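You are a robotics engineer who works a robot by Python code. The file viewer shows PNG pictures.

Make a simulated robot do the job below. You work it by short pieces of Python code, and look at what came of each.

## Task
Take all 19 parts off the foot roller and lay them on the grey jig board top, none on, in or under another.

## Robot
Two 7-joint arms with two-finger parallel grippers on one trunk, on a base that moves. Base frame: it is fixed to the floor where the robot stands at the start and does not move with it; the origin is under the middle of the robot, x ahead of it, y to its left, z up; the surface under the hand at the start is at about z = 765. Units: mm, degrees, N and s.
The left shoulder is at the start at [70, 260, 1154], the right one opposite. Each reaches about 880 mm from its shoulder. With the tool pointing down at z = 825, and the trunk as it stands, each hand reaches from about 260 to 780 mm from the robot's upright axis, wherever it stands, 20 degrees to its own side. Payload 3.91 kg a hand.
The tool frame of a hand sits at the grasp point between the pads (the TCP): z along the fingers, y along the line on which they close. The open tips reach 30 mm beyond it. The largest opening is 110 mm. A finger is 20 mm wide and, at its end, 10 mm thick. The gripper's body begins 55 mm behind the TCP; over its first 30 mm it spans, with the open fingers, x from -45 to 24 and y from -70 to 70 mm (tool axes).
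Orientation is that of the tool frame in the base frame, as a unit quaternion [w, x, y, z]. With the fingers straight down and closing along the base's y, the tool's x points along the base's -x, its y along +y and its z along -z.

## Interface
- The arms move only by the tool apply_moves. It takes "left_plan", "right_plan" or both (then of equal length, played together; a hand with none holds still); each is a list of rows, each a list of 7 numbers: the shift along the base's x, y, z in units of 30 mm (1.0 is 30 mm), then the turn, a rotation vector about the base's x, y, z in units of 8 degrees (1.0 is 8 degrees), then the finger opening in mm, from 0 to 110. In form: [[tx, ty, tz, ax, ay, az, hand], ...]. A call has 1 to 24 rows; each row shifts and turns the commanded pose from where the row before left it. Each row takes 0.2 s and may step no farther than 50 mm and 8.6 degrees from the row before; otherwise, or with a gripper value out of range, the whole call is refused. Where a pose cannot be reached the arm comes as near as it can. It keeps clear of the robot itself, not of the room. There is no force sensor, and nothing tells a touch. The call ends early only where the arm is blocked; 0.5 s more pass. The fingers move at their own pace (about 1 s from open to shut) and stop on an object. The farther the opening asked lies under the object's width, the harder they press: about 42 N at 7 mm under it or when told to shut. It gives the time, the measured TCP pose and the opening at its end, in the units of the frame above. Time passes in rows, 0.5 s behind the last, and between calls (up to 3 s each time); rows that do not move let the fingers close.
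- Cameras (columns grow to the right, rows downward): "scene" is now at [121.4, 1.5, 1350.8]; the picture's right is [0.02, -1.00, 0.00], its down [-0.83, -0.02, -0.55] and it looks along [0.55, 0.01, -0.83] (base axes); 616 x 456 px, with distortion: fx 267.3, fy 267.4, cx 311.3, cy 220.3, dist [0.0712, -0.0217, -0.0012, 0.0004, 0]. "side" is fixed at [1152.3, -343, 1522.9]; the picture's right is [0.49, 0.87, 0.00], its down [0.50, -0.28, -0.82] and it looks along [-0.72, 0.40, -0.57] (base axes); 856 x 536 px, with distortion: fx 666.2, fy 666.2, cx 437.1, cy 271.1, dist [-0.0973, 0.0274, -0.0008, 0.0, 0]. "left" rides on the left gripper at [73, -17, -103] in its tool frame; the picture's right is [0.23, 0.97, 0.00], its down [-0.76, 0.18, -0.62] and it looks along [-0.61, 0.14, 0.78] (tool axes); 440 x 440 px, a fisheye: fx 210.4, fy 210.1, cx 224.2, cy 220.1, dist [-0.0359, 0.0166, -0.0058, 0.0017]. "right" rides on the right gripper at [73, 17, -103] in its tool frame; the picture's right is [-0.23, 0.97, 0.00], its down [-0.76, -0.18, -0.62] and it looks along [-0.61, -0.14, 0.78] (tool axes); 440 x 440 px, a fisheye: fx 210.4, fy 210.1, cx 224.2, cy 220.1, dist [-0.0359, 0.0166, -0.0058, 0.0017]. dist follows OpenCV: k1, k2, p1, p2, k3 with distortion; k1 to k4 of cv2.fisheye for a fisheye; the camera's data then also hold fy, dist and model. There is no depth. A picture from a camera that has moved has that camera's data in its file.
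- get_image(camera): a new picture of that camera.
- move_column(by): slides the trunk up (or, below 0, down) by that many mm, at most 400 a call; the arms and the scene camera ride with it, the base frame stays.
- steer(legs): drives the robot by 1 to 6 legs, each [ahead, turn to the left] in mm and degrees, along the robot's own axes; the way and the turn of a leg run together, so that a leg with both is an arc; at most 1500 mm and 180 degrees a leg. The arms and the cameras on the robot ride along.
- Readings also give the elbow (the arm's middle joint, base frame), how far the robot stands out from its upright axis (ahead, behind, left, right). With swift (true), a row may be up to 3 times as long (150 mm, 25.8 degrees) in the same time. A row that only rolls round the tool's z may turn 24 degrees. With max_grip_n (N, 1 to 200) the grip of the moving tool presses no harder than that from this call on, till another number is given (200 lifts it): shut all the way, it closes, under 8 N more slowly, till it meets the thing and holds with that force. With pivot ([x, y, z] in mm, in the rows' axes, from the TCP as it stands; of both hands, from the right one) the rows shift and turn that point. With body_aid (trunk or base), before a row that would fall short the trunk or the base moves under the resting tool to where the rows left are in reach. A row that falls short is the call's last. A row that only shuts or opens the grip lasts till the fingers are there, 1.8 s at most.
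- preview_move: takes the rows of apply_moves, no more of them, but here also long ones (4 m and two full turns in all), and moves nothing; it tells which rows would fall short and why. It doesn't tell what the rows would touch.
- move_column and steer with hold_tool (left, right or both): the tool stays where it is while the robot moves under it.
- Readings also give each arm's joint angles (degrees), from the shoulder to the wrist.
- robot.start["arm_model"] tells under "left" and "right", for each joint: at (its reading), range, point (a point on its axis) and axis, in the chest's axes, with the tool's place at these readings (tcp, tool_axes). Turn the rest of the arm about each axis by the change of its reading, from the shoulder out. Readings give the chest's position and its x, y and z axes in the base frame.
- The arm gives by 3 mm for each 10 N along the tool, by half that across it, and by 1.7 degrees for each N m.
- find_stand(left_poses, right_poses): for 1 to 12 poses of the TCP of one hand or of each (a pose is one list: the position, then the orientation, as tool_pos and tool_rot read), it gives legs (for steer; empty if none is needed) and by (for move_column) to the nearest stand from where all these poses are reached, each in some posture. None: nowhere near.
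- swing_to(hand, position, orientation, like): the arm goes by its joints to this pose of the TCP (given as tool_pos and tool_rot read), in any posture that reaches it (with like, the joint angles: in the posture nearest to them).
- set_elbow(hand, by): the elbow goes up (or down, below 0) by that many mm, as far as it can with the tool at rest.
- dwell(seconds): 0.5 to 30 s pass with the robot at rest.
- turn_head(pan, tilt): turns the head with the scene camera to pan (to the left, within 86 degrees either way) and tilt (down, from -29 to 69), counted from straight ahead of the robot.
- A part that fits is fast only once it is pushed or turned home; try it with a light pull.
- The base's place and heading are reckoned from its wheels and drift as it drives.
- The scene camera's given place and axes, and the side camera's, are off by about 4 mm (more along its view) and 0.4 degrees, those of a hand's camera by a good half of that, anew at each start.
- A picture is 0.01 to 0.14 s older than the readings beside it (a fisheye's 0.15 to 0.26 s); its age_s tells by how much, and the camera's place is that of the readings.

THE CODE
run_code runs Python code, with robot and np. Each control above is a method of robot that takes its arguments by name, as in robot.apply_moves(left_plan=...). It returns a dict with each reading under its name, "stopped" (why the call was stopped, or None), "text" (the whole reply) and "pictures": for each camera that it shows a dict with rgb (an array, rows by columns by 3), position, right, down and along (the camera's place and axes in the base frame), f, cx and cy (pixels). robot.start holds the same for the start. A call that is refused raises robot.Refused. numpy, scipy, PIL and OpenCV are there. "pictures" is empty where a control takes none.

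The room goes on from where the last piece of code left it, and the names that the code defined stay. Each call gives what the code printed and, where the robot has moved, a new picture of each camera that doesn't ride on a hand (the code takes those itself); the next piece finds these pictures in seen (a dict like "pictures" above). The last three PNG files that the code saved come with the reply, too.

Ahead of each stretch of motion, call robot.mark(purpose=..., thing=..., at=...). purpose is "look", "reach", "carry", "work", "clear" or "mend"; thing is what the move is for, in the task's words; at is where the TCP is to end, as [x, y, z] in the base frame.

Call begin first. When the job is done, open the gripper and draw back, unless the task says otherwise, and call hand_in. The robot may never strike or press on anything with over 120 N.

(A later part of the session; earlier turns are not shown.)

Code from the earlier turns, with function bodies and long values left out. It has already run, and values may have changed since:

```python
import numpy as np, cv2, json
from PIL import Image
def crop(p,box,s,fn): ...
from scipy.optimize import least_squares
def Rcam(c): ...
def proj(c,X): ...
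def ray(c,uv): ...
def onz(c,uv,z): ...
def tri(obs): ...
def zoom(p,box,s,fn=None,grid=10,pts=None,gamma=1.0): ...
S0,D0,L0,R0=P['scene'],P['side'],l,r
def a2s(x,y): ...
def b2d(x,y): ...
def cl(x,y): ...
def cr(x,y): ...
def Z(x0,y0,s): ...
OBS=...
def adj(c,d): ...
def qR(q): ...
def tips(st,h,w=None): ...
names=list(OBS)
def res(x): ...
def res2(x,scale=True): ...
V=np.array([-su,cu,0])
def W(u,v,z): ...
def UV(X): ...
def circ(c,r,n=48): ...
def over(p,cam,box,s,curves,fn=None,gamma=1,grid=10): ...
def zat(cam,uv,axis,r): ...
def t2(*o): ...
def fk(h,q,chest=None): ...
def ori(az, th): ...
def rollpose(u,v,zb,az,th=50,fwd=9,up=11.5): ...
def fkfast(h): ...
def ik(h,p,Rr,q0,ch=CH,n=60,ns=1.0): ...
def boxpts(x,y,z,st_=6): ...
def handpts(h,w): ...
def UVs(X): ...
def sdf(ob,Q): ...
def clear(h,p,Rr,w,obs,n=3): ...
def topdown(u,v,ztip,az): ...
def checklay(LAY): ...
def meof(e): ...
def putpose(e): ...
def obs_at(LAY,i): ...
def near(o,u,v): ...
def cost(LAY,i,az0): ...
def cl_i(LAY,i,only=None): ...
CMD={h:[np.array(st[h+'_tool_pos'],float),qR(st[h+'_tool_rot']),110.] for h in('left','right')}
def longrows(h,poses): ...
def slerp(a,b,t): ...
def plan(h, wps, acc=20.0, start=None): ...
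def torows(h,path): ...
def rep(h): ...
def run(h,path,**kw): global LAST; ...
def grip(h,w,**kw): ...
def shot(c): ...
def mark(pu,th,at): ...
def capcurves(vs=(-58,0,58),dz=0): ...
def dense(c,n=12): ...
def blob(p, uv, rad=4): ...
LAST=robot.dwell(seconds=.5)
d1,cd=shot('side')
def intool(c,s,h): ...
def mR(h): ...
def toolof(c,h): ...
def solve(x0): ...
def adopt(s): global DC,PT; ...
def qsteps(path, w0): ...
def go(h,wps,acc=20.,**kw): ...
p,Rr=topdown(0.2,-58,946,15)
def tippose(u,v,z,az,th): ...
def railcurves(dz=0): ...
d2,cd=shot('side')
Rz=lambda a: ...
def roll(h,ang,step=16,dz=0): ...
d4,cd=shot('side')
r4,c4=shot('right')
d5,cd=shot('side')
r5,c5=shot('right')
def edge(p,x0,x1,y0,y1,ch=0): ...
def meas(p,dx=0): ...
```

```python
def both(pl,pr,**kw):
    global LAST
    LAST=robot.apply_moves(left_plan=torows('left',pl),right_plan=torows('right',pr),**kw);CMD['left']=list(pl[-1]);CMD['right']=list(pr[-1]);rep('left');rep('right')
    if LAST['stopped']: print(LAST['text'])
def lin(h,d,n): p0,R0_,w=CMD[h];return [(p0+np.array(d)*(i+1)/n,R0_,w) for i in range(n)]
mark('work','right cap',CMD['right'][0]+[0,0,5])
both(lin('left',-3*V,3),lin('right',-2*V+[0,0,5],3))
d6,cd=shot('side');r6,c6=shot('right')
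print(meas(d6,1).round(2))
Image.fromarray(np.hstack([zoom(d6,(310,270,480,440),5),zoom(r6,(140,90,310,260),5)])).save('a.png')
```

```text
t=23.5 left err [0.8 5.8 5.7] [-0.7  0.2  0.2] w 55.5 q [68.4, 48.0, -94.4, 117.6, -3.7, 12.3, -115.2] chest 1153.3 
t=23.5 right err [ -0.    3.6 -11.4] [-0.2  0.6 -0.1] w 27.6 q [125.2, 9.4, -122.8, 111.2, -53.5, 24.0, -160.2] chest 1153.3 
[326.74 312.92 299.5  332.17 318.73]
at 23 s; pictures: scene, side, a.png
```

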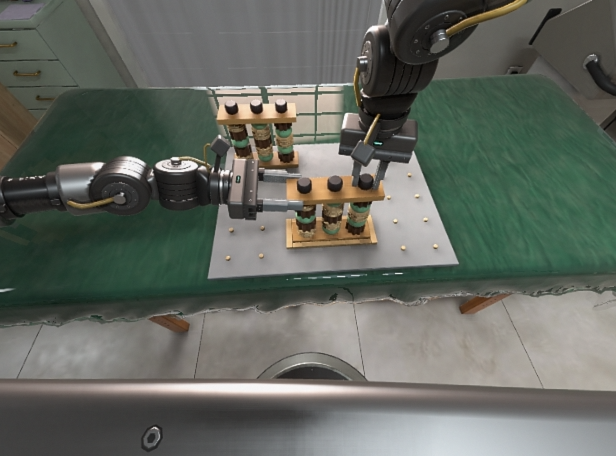

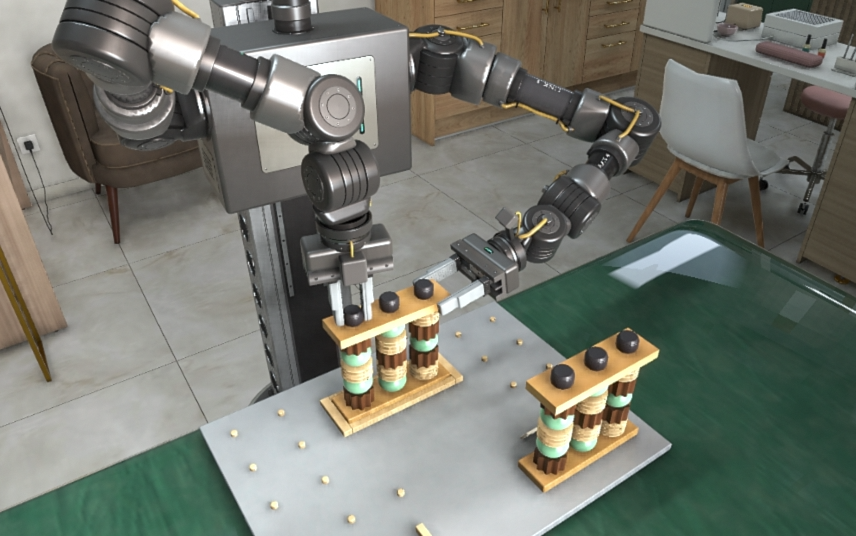

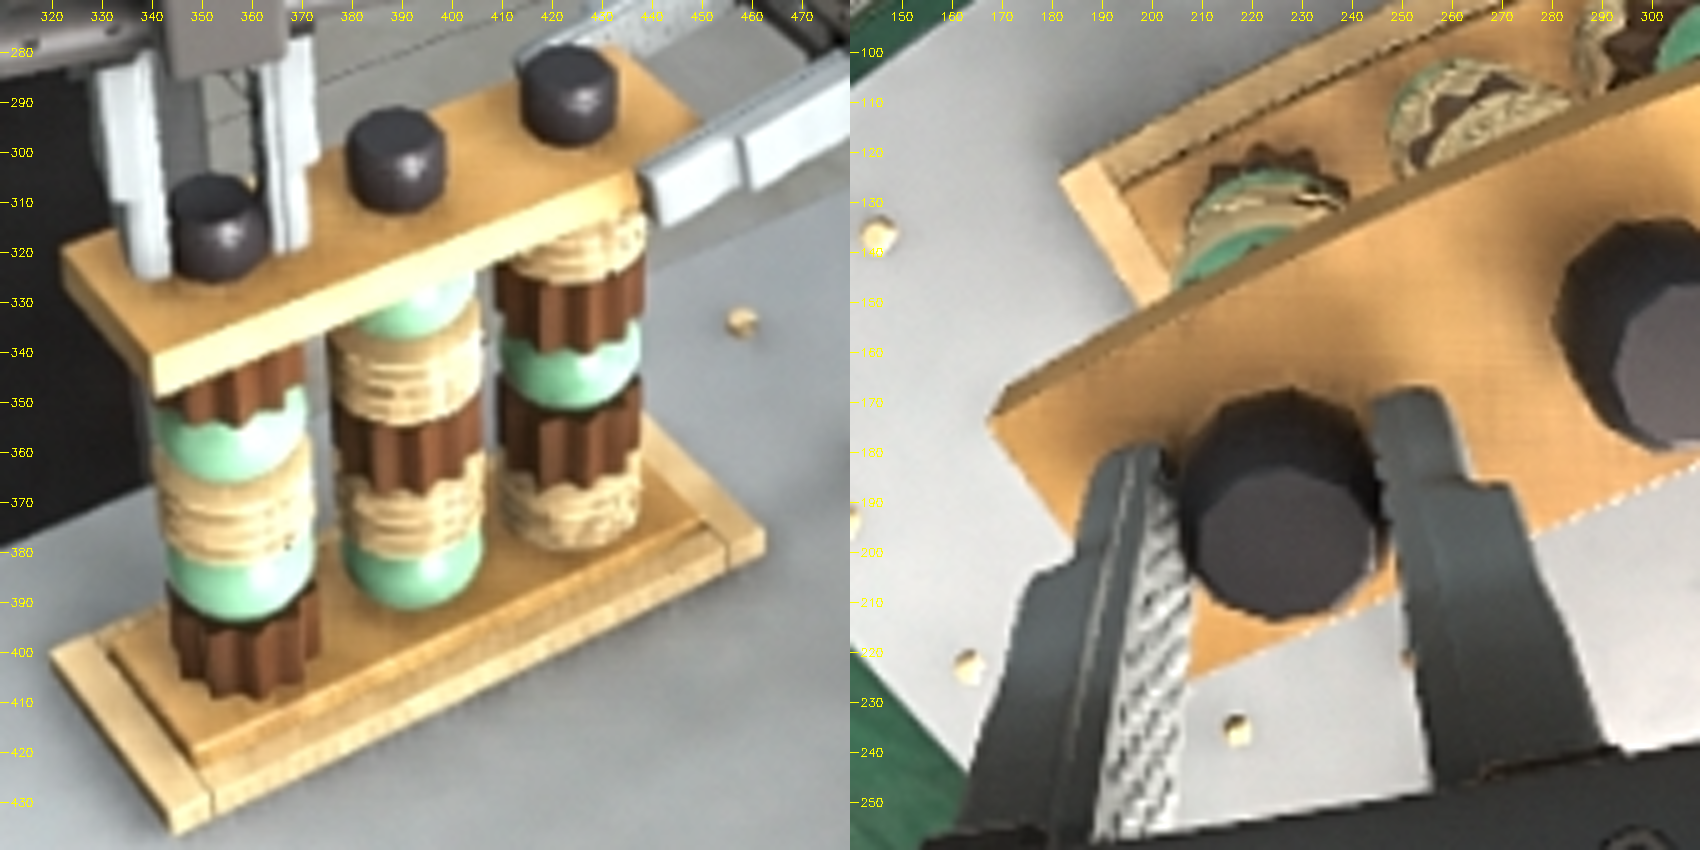

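```python
both(lin('left',2.3*V+[0,0,1],4),lin('right',1.3*V+[0,0,-17],4))
grip('right',40)
mark('reach','right cap',CMD['right'][0])
roll('right',-320,23)
d7,cd=shot('side');r7,c7=shot('right')
print(meas(d7,0).round(2))
for n in names:
    if n[0]=='p' and 'D' in OBS[n]:
        a=blob(D0,OBS[n]['D'],4);b=blob(d7,OBS[n]['D'],4)
        if a and b: print(n,(onz(cd,b,780.7)-onz(cd,a,780.7))[0,:2].round(1),end=' ')
Image.fromarray(np.hstack([zoom(d7,(310,270,480,440),5),zoom(r7,(140,90,310,260),5)])).save('a.png')
```

```text
t=24.5 left err [0.  1.7 1.5] [ 0.1 -0.1  0.3] w 55.5 q [68.5, 47.9, -94.6, 117.6, -4.0, 11.7, -115.4] chest 1153.3 
t=24.5 right err [-0.8 -0.5  1.4] [ 0.4  0.2 -0.1] w 27.6 q [124.5, 9.7, -122.9, 111.4, -53.3, 22.9, -160.4] chest 1153.3 
t=25.0 right err [ 0.6 -1.1 -0.6] [-0.1  0.2 -0. ] w 39.7 q [124.4, 9.3, -123.0, 111.1, -53.5, 22.9, -160.4] chest 1153.0 
t=28.3 right err [ 1.5 -0.1  0.4] [ 0.3 -0.1 -0.5] w 39.7 q [115.1, 13.8, -107.7, 109.9, -70.7, 18.9, 156.5] chest 1154.3 
[329.19 314.71 300.73 334.12 319.87]
pLo1 [ 0.7 -1.7] pLo2 [ 0.3 -1.4] pLi1 [ 0.8 -1.8] pLi2 [ 0.6 -1.2] pLi3 [ 0.4 -1.2] pRo1 [ 1.5 -1.9] pRo2 [ 0.4 -2. ] pRo3 [ 1.8 -1.1] pRi1 [ 1.4 -1.2] pRi2 [ 1.3 -1.1] pRi3 [ 1.5 -1.5] pRi4 [ 0.8 -0.6] pRx [ 0.8 -0.2]
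at 28 s; pictures: scene, side, a.png
```

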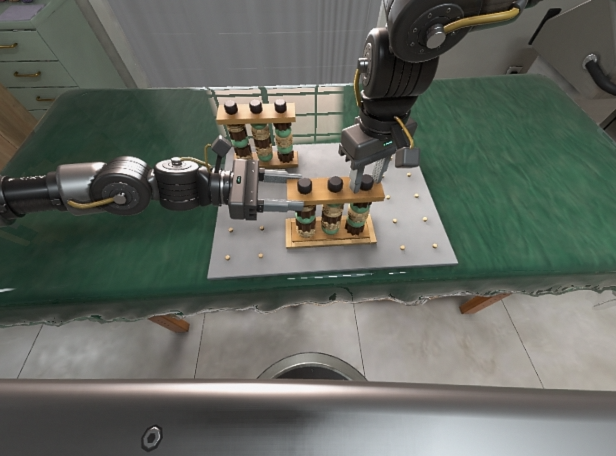

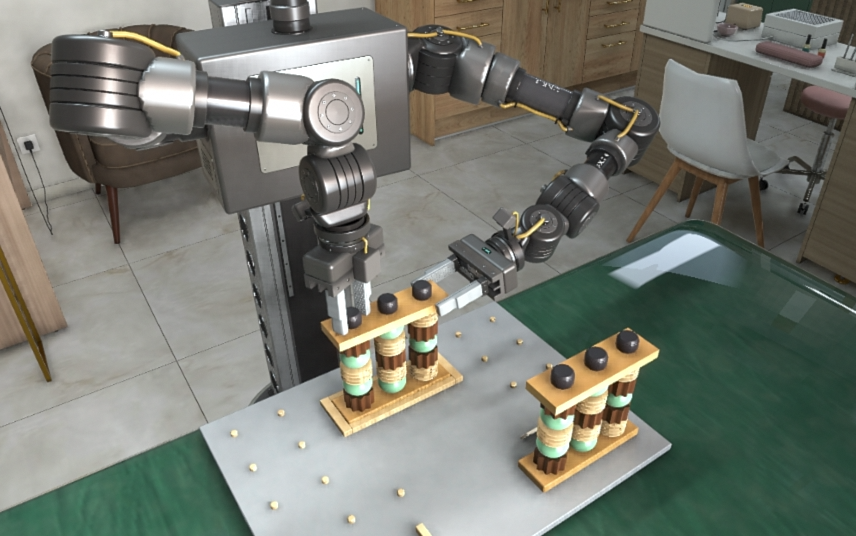

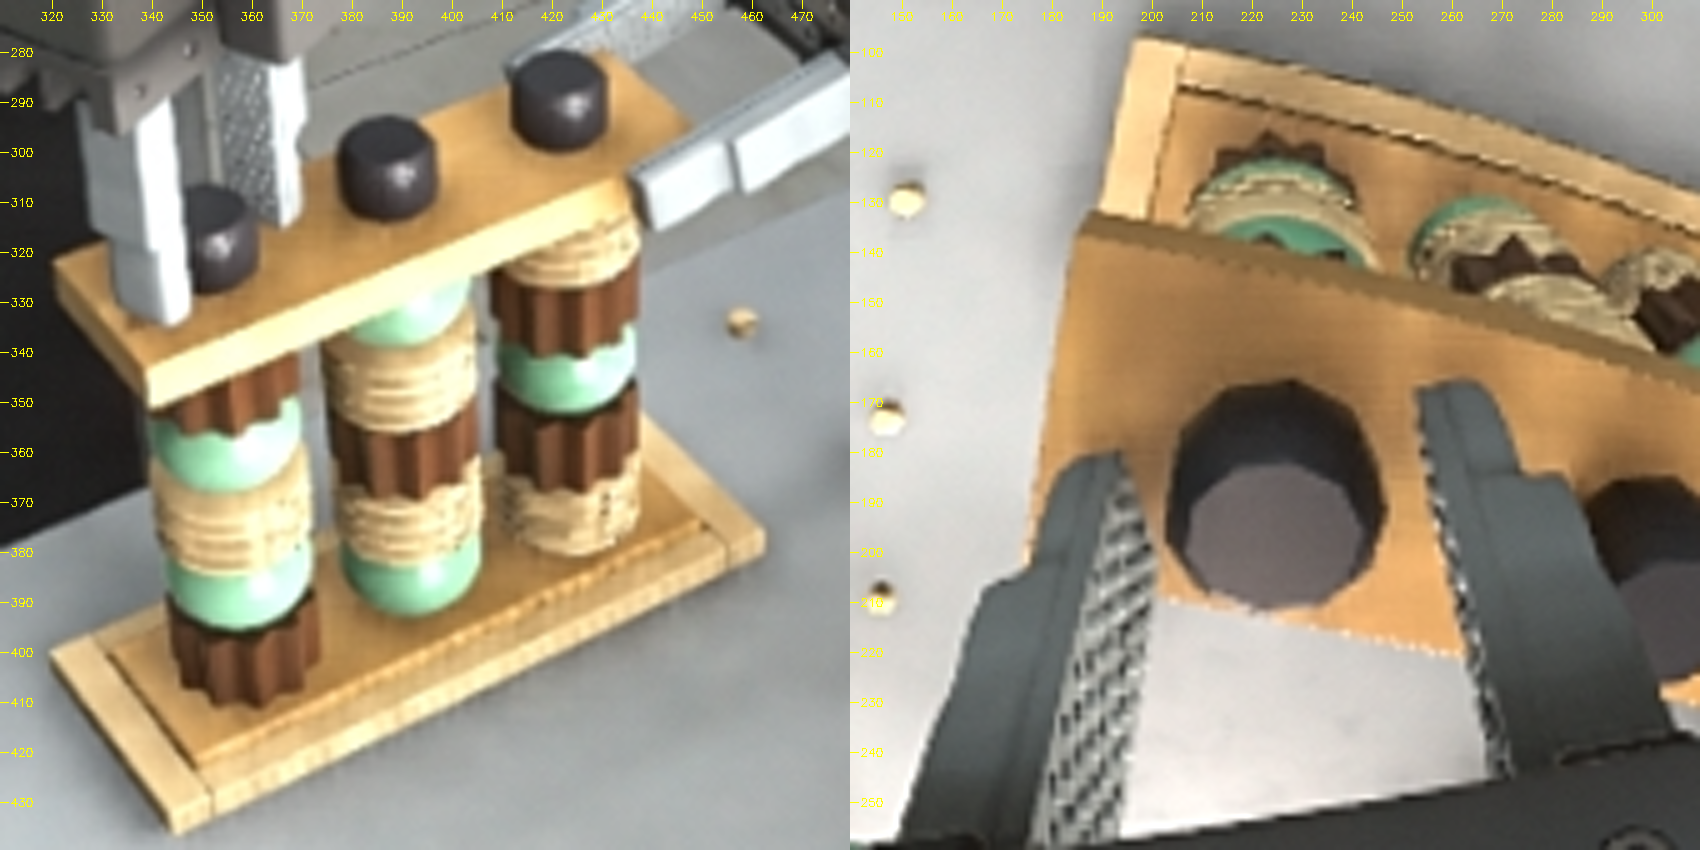

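```python
pc=p+[1.0,-1.8,0.5]
run('right',[(pc,CMD['right'][1],40)])
grip('right',0)
mark('work','right cap',pc+[0,0,5])
roll('right',320,20,dz=4.5)
d8,cd=shot('side');r8,c8=shot('right')
print(meas(d8,0).round(2))
Image.fromarray(np.hstack([zoom(d8,(310,270,480,440),5),zoom(r8,(140,90,310,260),5)])).save('a.png')
Image.fromarray(np.vstack([zoom(x,(315,285,415,345),12,gamma=.7) for x in(d7,d8)])).save('b.png')
```

```text
t=28.8 right err [-0.3  0.1  0.6] [ 0.3 -0.1 -0.3] w 39.7 q [114.9, 13.8, -107.8, 109.8, -70.7, 18.8, 156.1] chest 1154.3 
t=29.4 right err [-0.8  0.2  0.6] [ 0.3  0.1 -0.2] w 27.9 q [114.9, 13.9, -107.8, 109.9, -70.6, 18.8, 156.1] chest 1154.3 
t=33.2 right err [-0.4  1.2 -2.5] [-0.   0.   0.1] w 27.9 q [128.1, 7.2, -128.9, 111.7, -46.3, 24.2, -159.1] chest 1153.4 
[328.8  314.61 300.84 334.1  320.05]
at 33 s; pictures: scene, side, a.png, b.png
```

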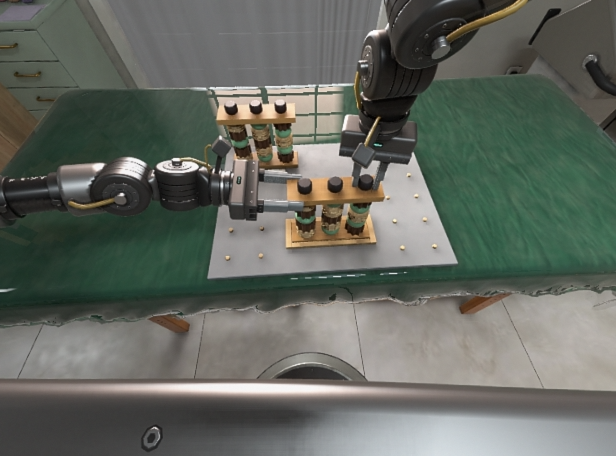

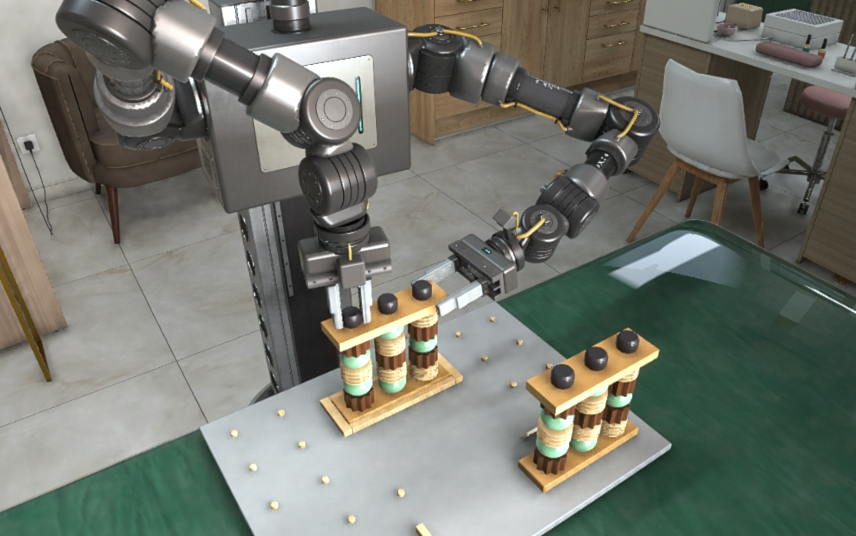

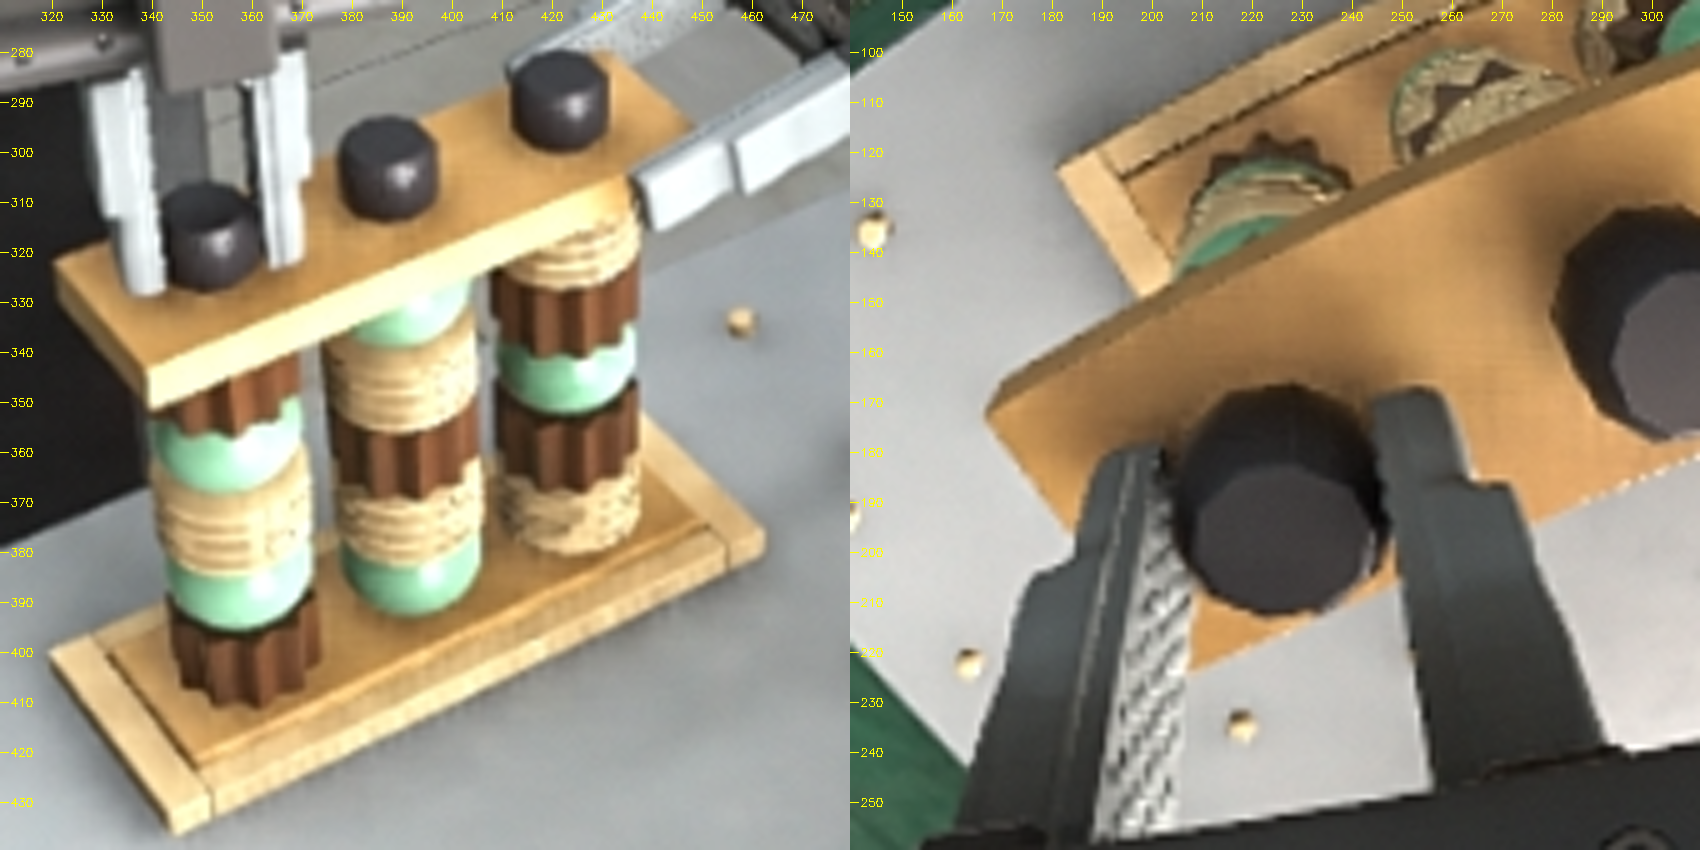

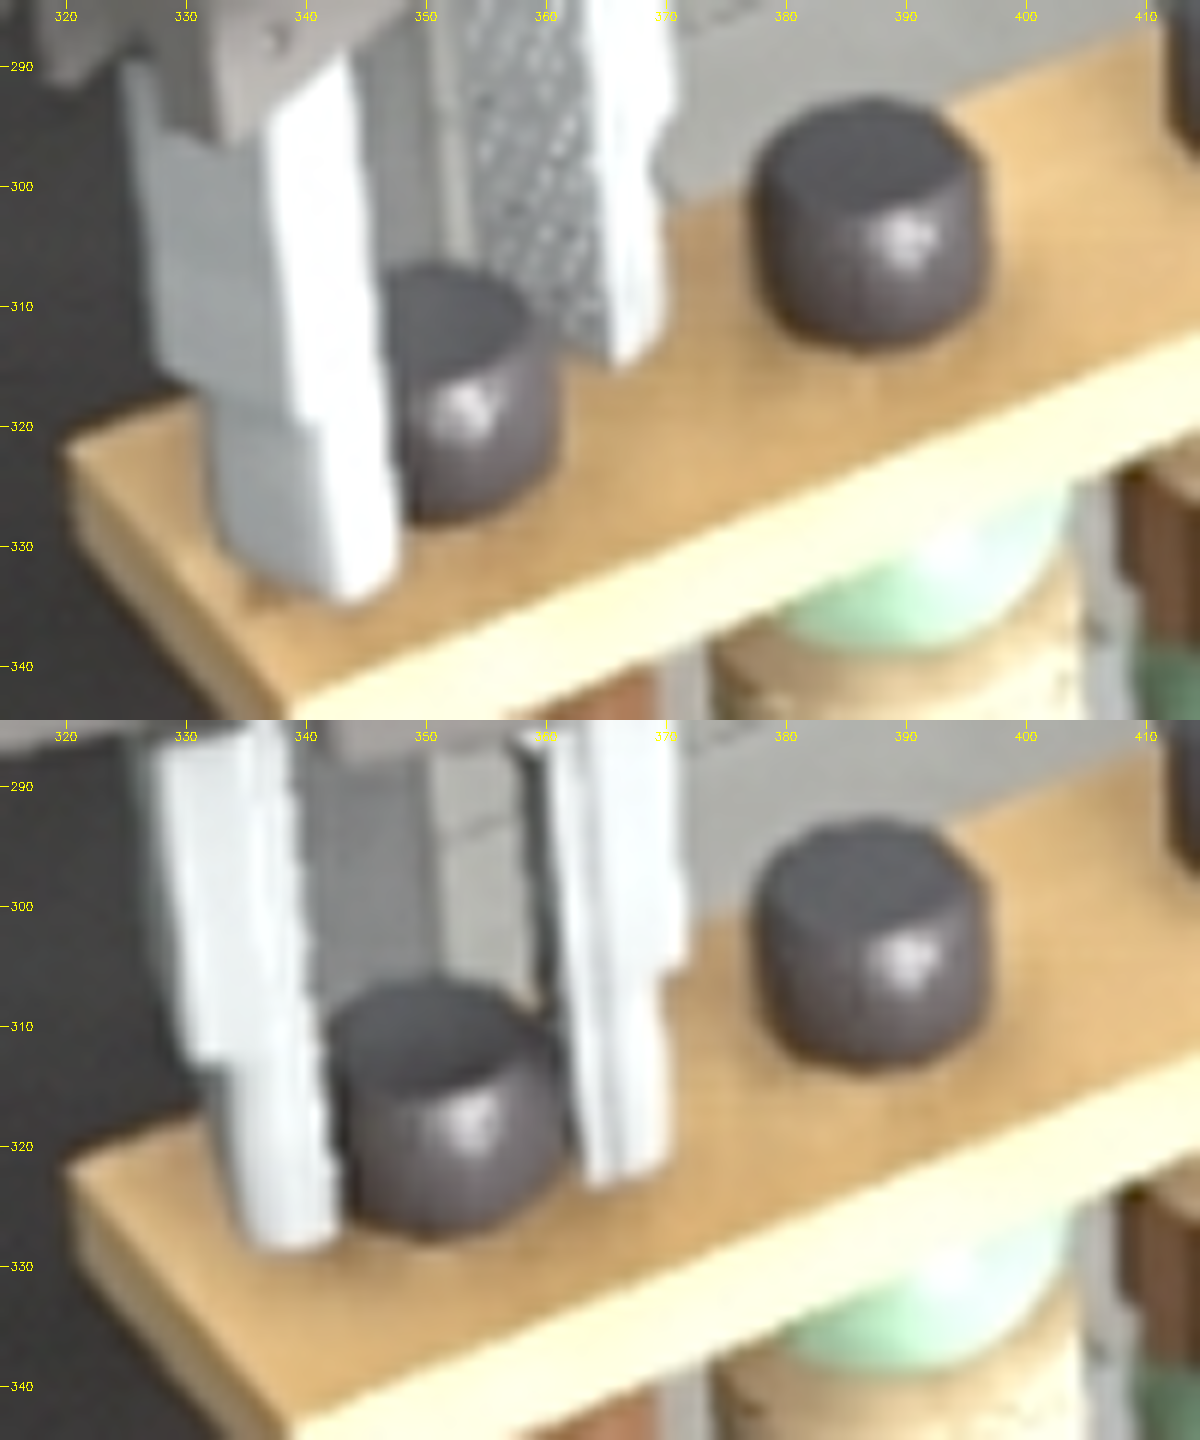

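```python
from scipy.ndimage import map_coordinates,gaussian_filter
def shift(pa,pb,box,d0=(0,0)):
    A=gaussian_filter(pa['rgb'].astype(float),(.6,.6,0));B=gaussian_filter(pb['rgb'].astype(float),(.6,.6,0))
    yy,xx=np.mgrid[box[1]:box[3],box[0]:box[2]];a=A[yy,xx].reshape(-1,3)
    def f(d):
        b=np.stack([map_coordinates(B[box[1]-12:box[3]+12,box[0]-12:box[2]+12,c],[yy.ravel()-box[1]+12+d[1],xx.ravel()-box[0]+12+d[0]],order=3) for c in range(3)],1)
        return (b*d[2]+d[3]-a).ravel()
    return least_squares(f,[*d0,1,0],loss='soft_l1',f_scale=6).x[:2]
for nm,pp in(('d1',d1),('d5',d5),('d6',d6),('d7',d7),('d8',d8)):
    a=shift(D0,pp,(349,309,358,330));m=shift(D0,pp,(385,295,394,316));l_=shift(D0,pp,(420,281,428,301))
    print(nm,a.round(2),m.round(2),l_.round(2),'rise mm',round(-(a[1]-(2*m[1]-l_[1]))*1.72,2),round(-(a[1]-m[1])*1.72,2))
Image.fromarray(np.hstack([zoom(x,(160,130,290,235),6,gamma=.6) for x in(r6,r8)])).save('a.png')
```

```text
d1 [ 0.08 -0.04] [0.06 0.02] [ 0.05 -0.04] rise mm 0.2 0.1
d5 [ 1.18 -1.85] [ 1.32 -1.05] [ 1.4  -0.67] rise mm 0.72 1.37
d6 [ 0.57 -1.58] [ 0.85 -0.91] [ 0.78 -0.58] rise mm 0.59 1.15
d7 [-0.63  0.46] [-1.04  0.73] [-1.15  0.51] rise mm 0.84 0.47
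d8 [-1.01  0.13] [-0.8   0.72] [-0.99  0.57] rise mm 1.27 1.02
at 33 s; pictures: a.png
```

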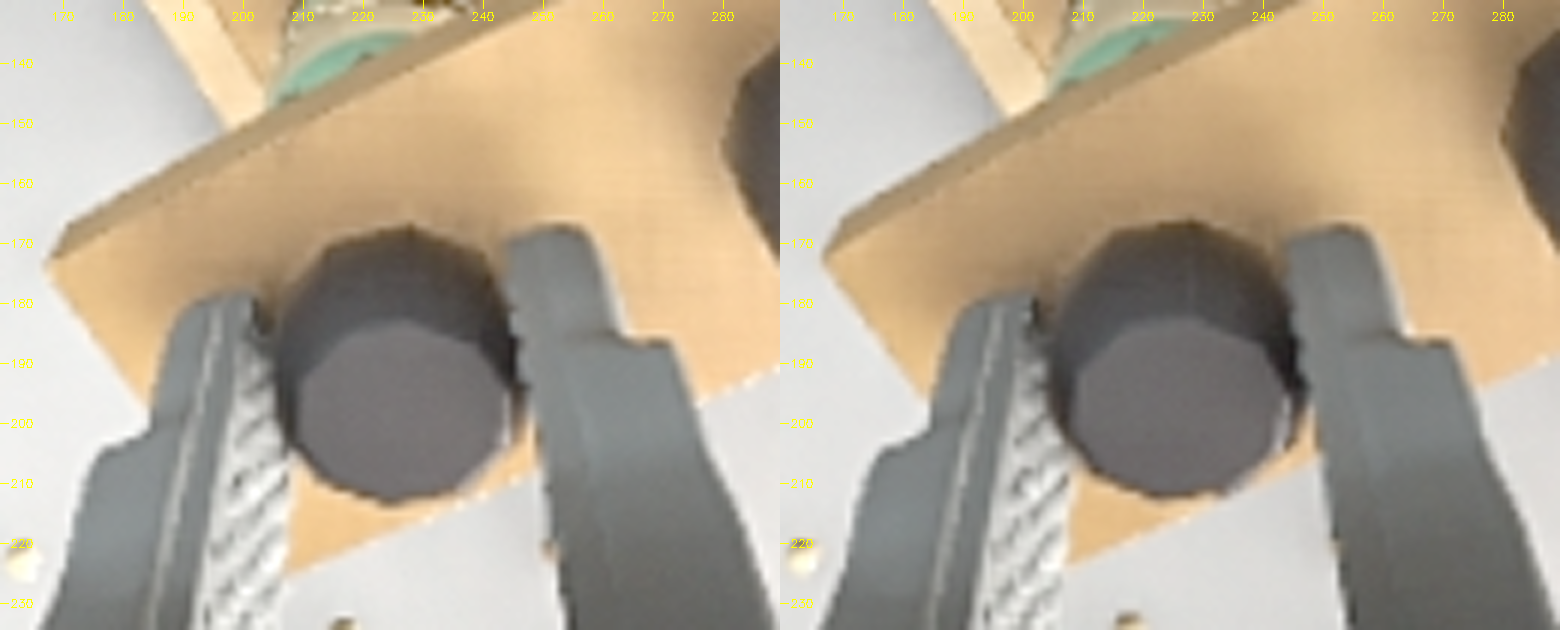

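```python
def rollpath(c,ang,step,dz,w):
    n=int(np.ceil(abs(ang)/step));return [(c[0]+[0,0,dz*(i+1)/n],Rz(ang*(i+1)/n)*c[1],w) for i in range(n)]
def stroke(h,thing,pc,ang=320,dz=5):
    c=CMD[h];mark('reach',thing,pc)
    run(h,[(c[0],c[1],40)]+rollpath(c,-ang,23,pc[2]-c[0][2],40))
    c=CMD[h];mark('work',thing,pc+[0,0,dz])
    run(h,[(c[0],c[1],0)]+rollpath(c,ang,23,dz,0))
def rise(pp):
    a=shift(D0,pp,(349,309,358,330),(-1,0));m=shift(D0,pp,(385,295,394,316));l_=shift(D0,pp,(420,281,428,301))
    print(a.round(2),m.round(2),l_.round(2),'rise mm',round(-(a[1]-(2*m[1]-l_[1]))*1.72,2),round(-(a[1]-m[1])*1.72,2))
stroke('right','right cap',pc+[0,0,.7])
d9,cd=shot('side');r9,c9=shot('right');rise(d9)
Image.fromarray(np.hstack([zoom(d9,(310,270,480,440),5),zoom(r9,(140,90,310,260),5)])).save('a.png')
```

```text
t=36.9 right err [-0.2  1.1  0.9] [-0.   0.  -0.4] w 39.7 q [115.7, 13.3, -109.3, 109.8, -69.3, 19.2, 156.5] chest 1153.3 
t=40.8 right err [ 0.1 -0.6 -3.2] [-0.1  0.   0.1] w 28.4 q [129.0, 6.6, -130.1, 111.7, -44.9, 24.8, -158.6] chest 1152.6 
[-1.15 -0.54] [-0.73  0.67] [-0.96  0.55] rise mm 2.29 2.08
at 41 s; pictures: scene, side, a.png
```

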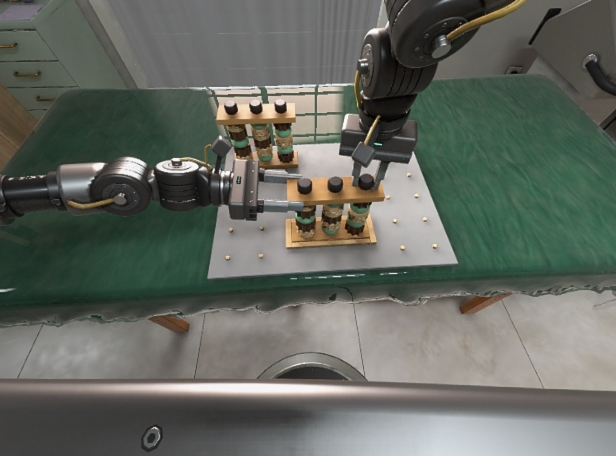

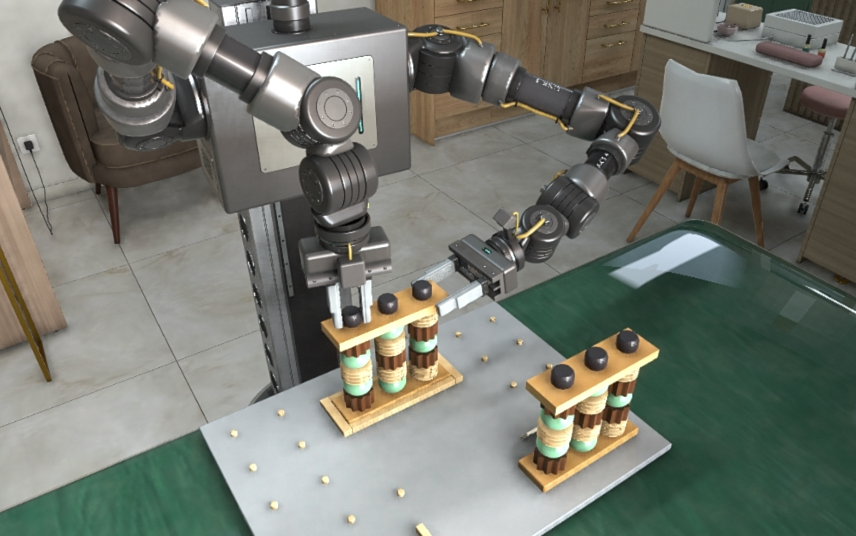

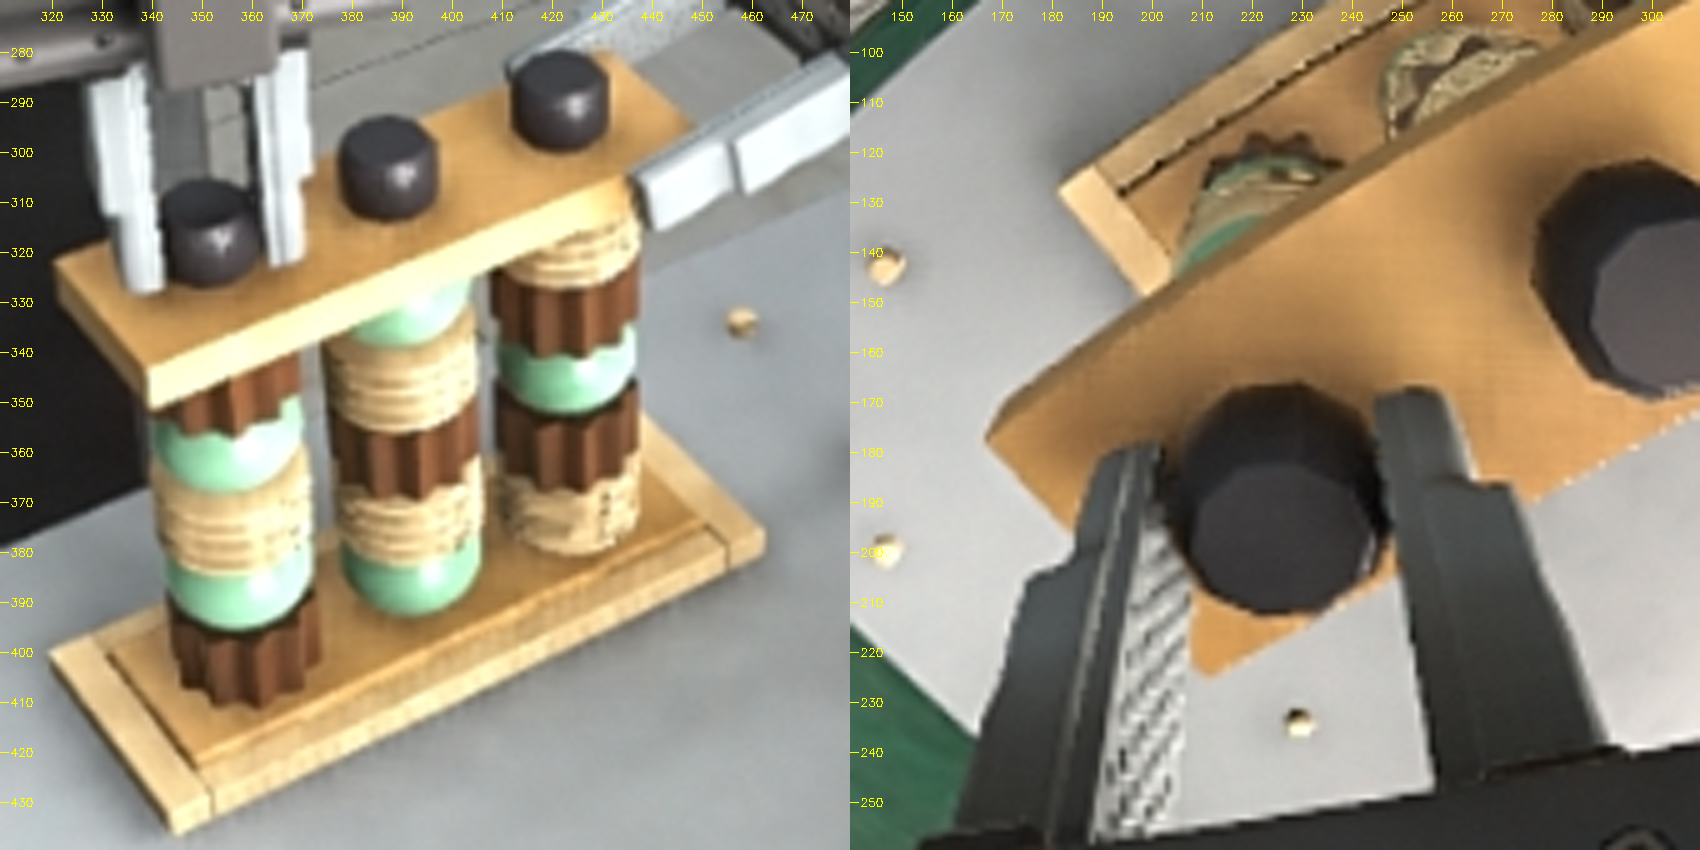

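```python
tot=790
for k in range(2):
    z0=tot/360-.6
    stroke('right','right cap',pc+[0,0,z0]);tot+=320
    d9,cd=shot('side');rise(d9)
    ez=LAST['right_tool_pos'][2]-CMD['right'][0][2]
    a=shift(D0,d9,(349,309,358,330),(-1,-tot/360/1.72+.7));print(tot,ez,a)
    if ez>-1.8: break
r9,c9=shot('right')
Image.fromarray(np.hstack([zoom(d9,(310,270,480,440),5),zoom(r9,(140,90,310,260),5)])).save('a.png')
```

```text
t=44.7 right err [-0.1 -0.8  0.9] [-0.3 -0.2 -0.1] w 40.4 q [114.5, 13.7, -106.9, 109.6, -72.1, 18.6, 156.0] chest 1154.3 
t=48.6 right err [-0.5  0.6 -2.2] [-0.1  0.1  0.1] w 28.4 q [129.9, 6.0, -131.3, 111.8, -43.3, 25.1, -158.2] chest 1154.3 
[-1.13 -1.36] [-0.75  0.54] [-0.89  0.48] rise mm 3.38 3.26
1110 -2.194444444444457 [-1.13072662 -1.35638267]
t=52.3 right err [ 0.1 -0.7  0.3] [ 0.2 -0.3 -0.1] w 40.6 q [115.3, 14.0, -107.6, 109.8, -71.0, 19.1, 156.0] chest 1151.8 
t=56.2 right err [ 1.   0.7 -2.1] [-0.  -0.1 -0. ] w 28.8 q [128.6, 7.3, -128.5, 111.8, -46.8, 24.5, -159.0] chest 1153.0 
[-1.06 -2.07] [-0.81  0.45] [-0.86  0.4 ] rise mm 4.44 4.34
1430 -2.0833333333333712 [-1.05667512 -2.07199958]
at 56 s; pictures: scene, side, a.png
```

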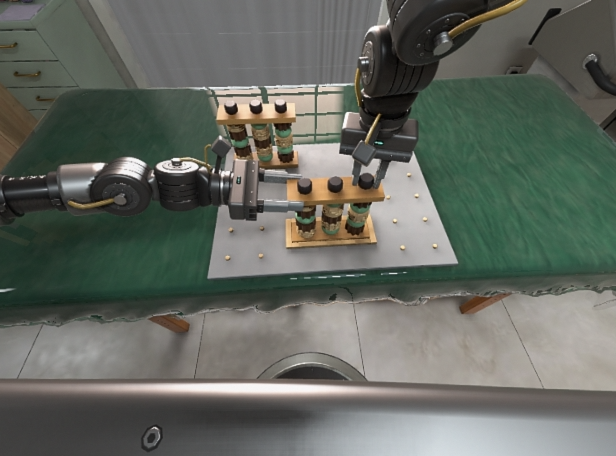

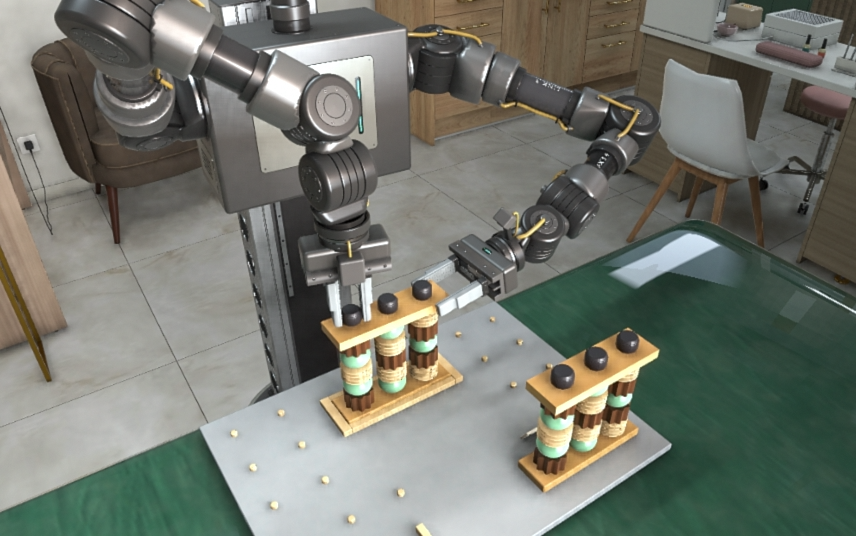

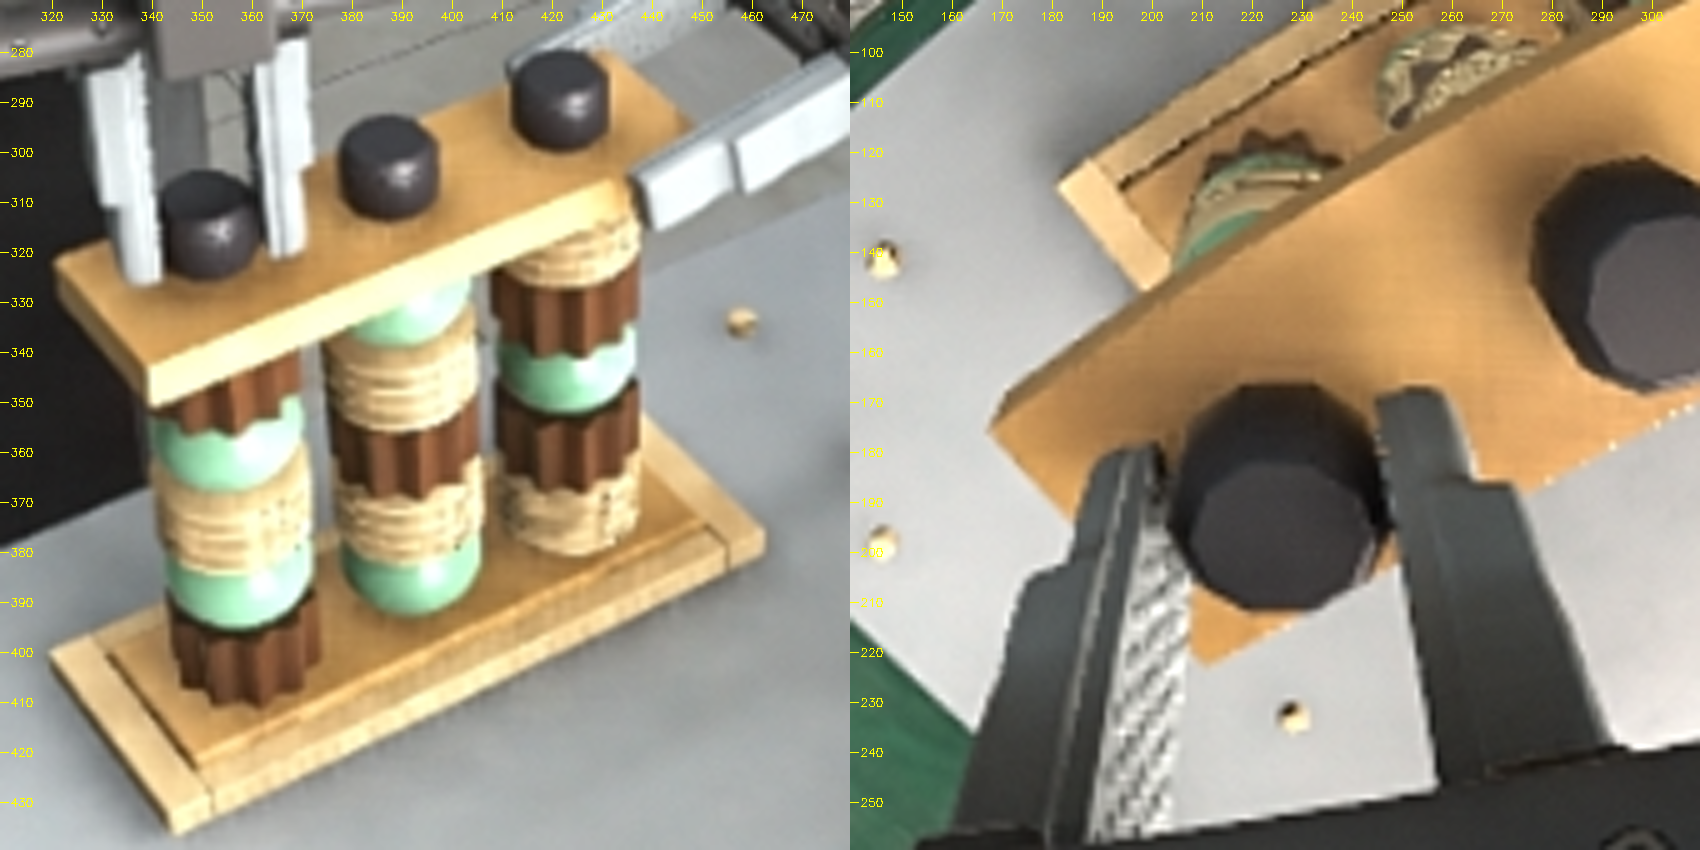

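```python
def capz(pp,ref,box,guess):
    return -shift(ref,pp,box,(0,-guess/1.72))[1]*1.72
prev=d9;hz=4.4
for k in range(3):
    stroke('right','right cap',pc+[0,0,hz-.8]);tot+=320
    d9,cd=shot('side');y=int(309-hz/1.72)
    dzc=capz(d9,prev,(347,y,356,y+21),2);hz+=dzc;prev=d9
    print(tot,'rose',round(dzc,2),'total',round(hz,1))
    if dzc>2 or dzc<.5: break
r9,c9=shot('right')
Image.fromarray(np.hstack([zoom(d9,(310,270,480,440),5),zoom(r9,(140,90,310,260),5)])).save('a.png')
```

```text
t=59.9 right err [1.2 0.4 1.7] [-0.2 -0.1 -0.3] w 39.8 q [116.5, 13.3, -109.4, 109.7, -69.2, 19.9, 156.6] chest 1152.8 
t=63.6 right err [1.1 0.4 3.4] [-0.   0.   0.1] w 28.5 q [129.8, 6.9, -129.7, 111.6, -45.2, 25.6, -158.8] chest 1153.7 
1750 rose 6.11 total 10.5
at 64 s; pictures: scene, side, a.png
```

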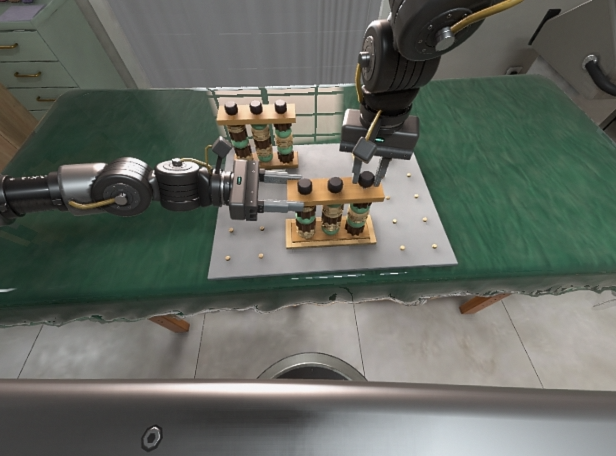

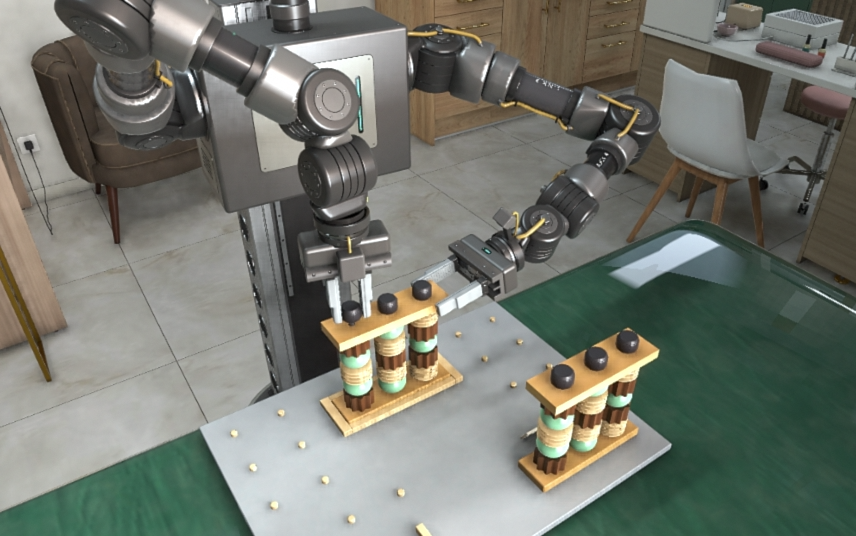

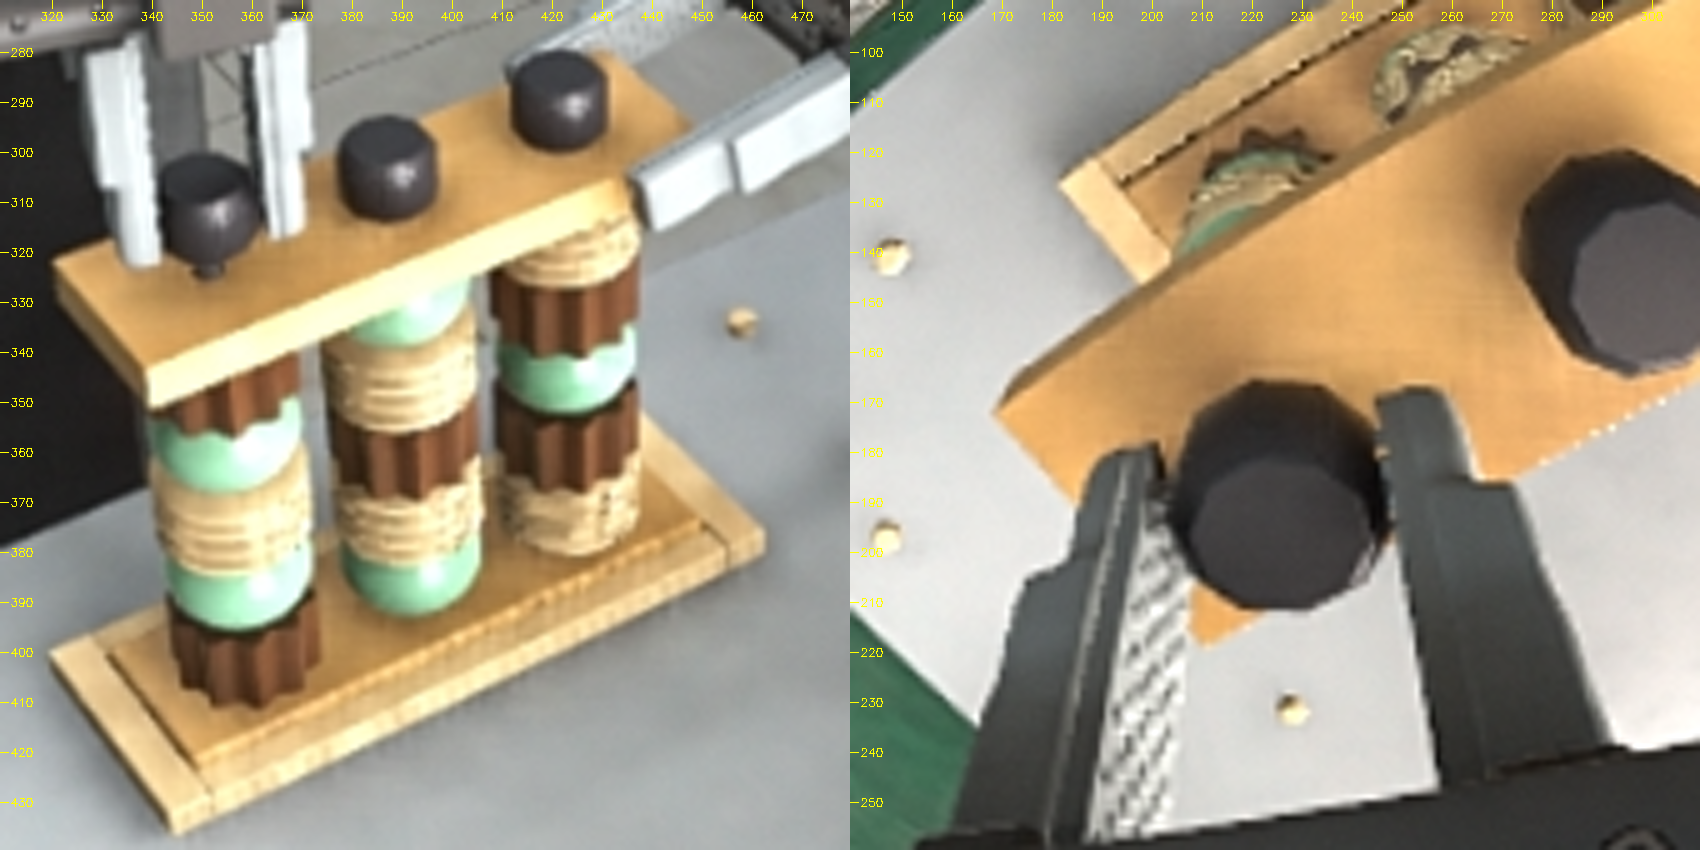

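```python
mark('carry','right cap',topdown(203,-130,781,15)[0])
c=CMD['right']
go('right',[(c[0]+[0,0,32],c[1],0,0,12)])
d10,cd=shot('side');r10,c10=shot('right');s10,cs=shot('scene')
Image.fromarray(np.hstack([zoom(d10,(310,255,410,355),8),zoom(r10,(140,90,300,250),5)])).save('a.png')
zoom(s10,(320,140,400,220),10,'b.png')
```

```text
t=64.8 right err [ 0.7 -0.5  2.4] [ 0.1 -0.1 -0. ] w 28.5 q [133.2, 7.7, -128.3, 110.9, -46.5, 29.9, -159.3] chest 1153.7
at 65 s; pictures: scene, side, a.png, b.png
```

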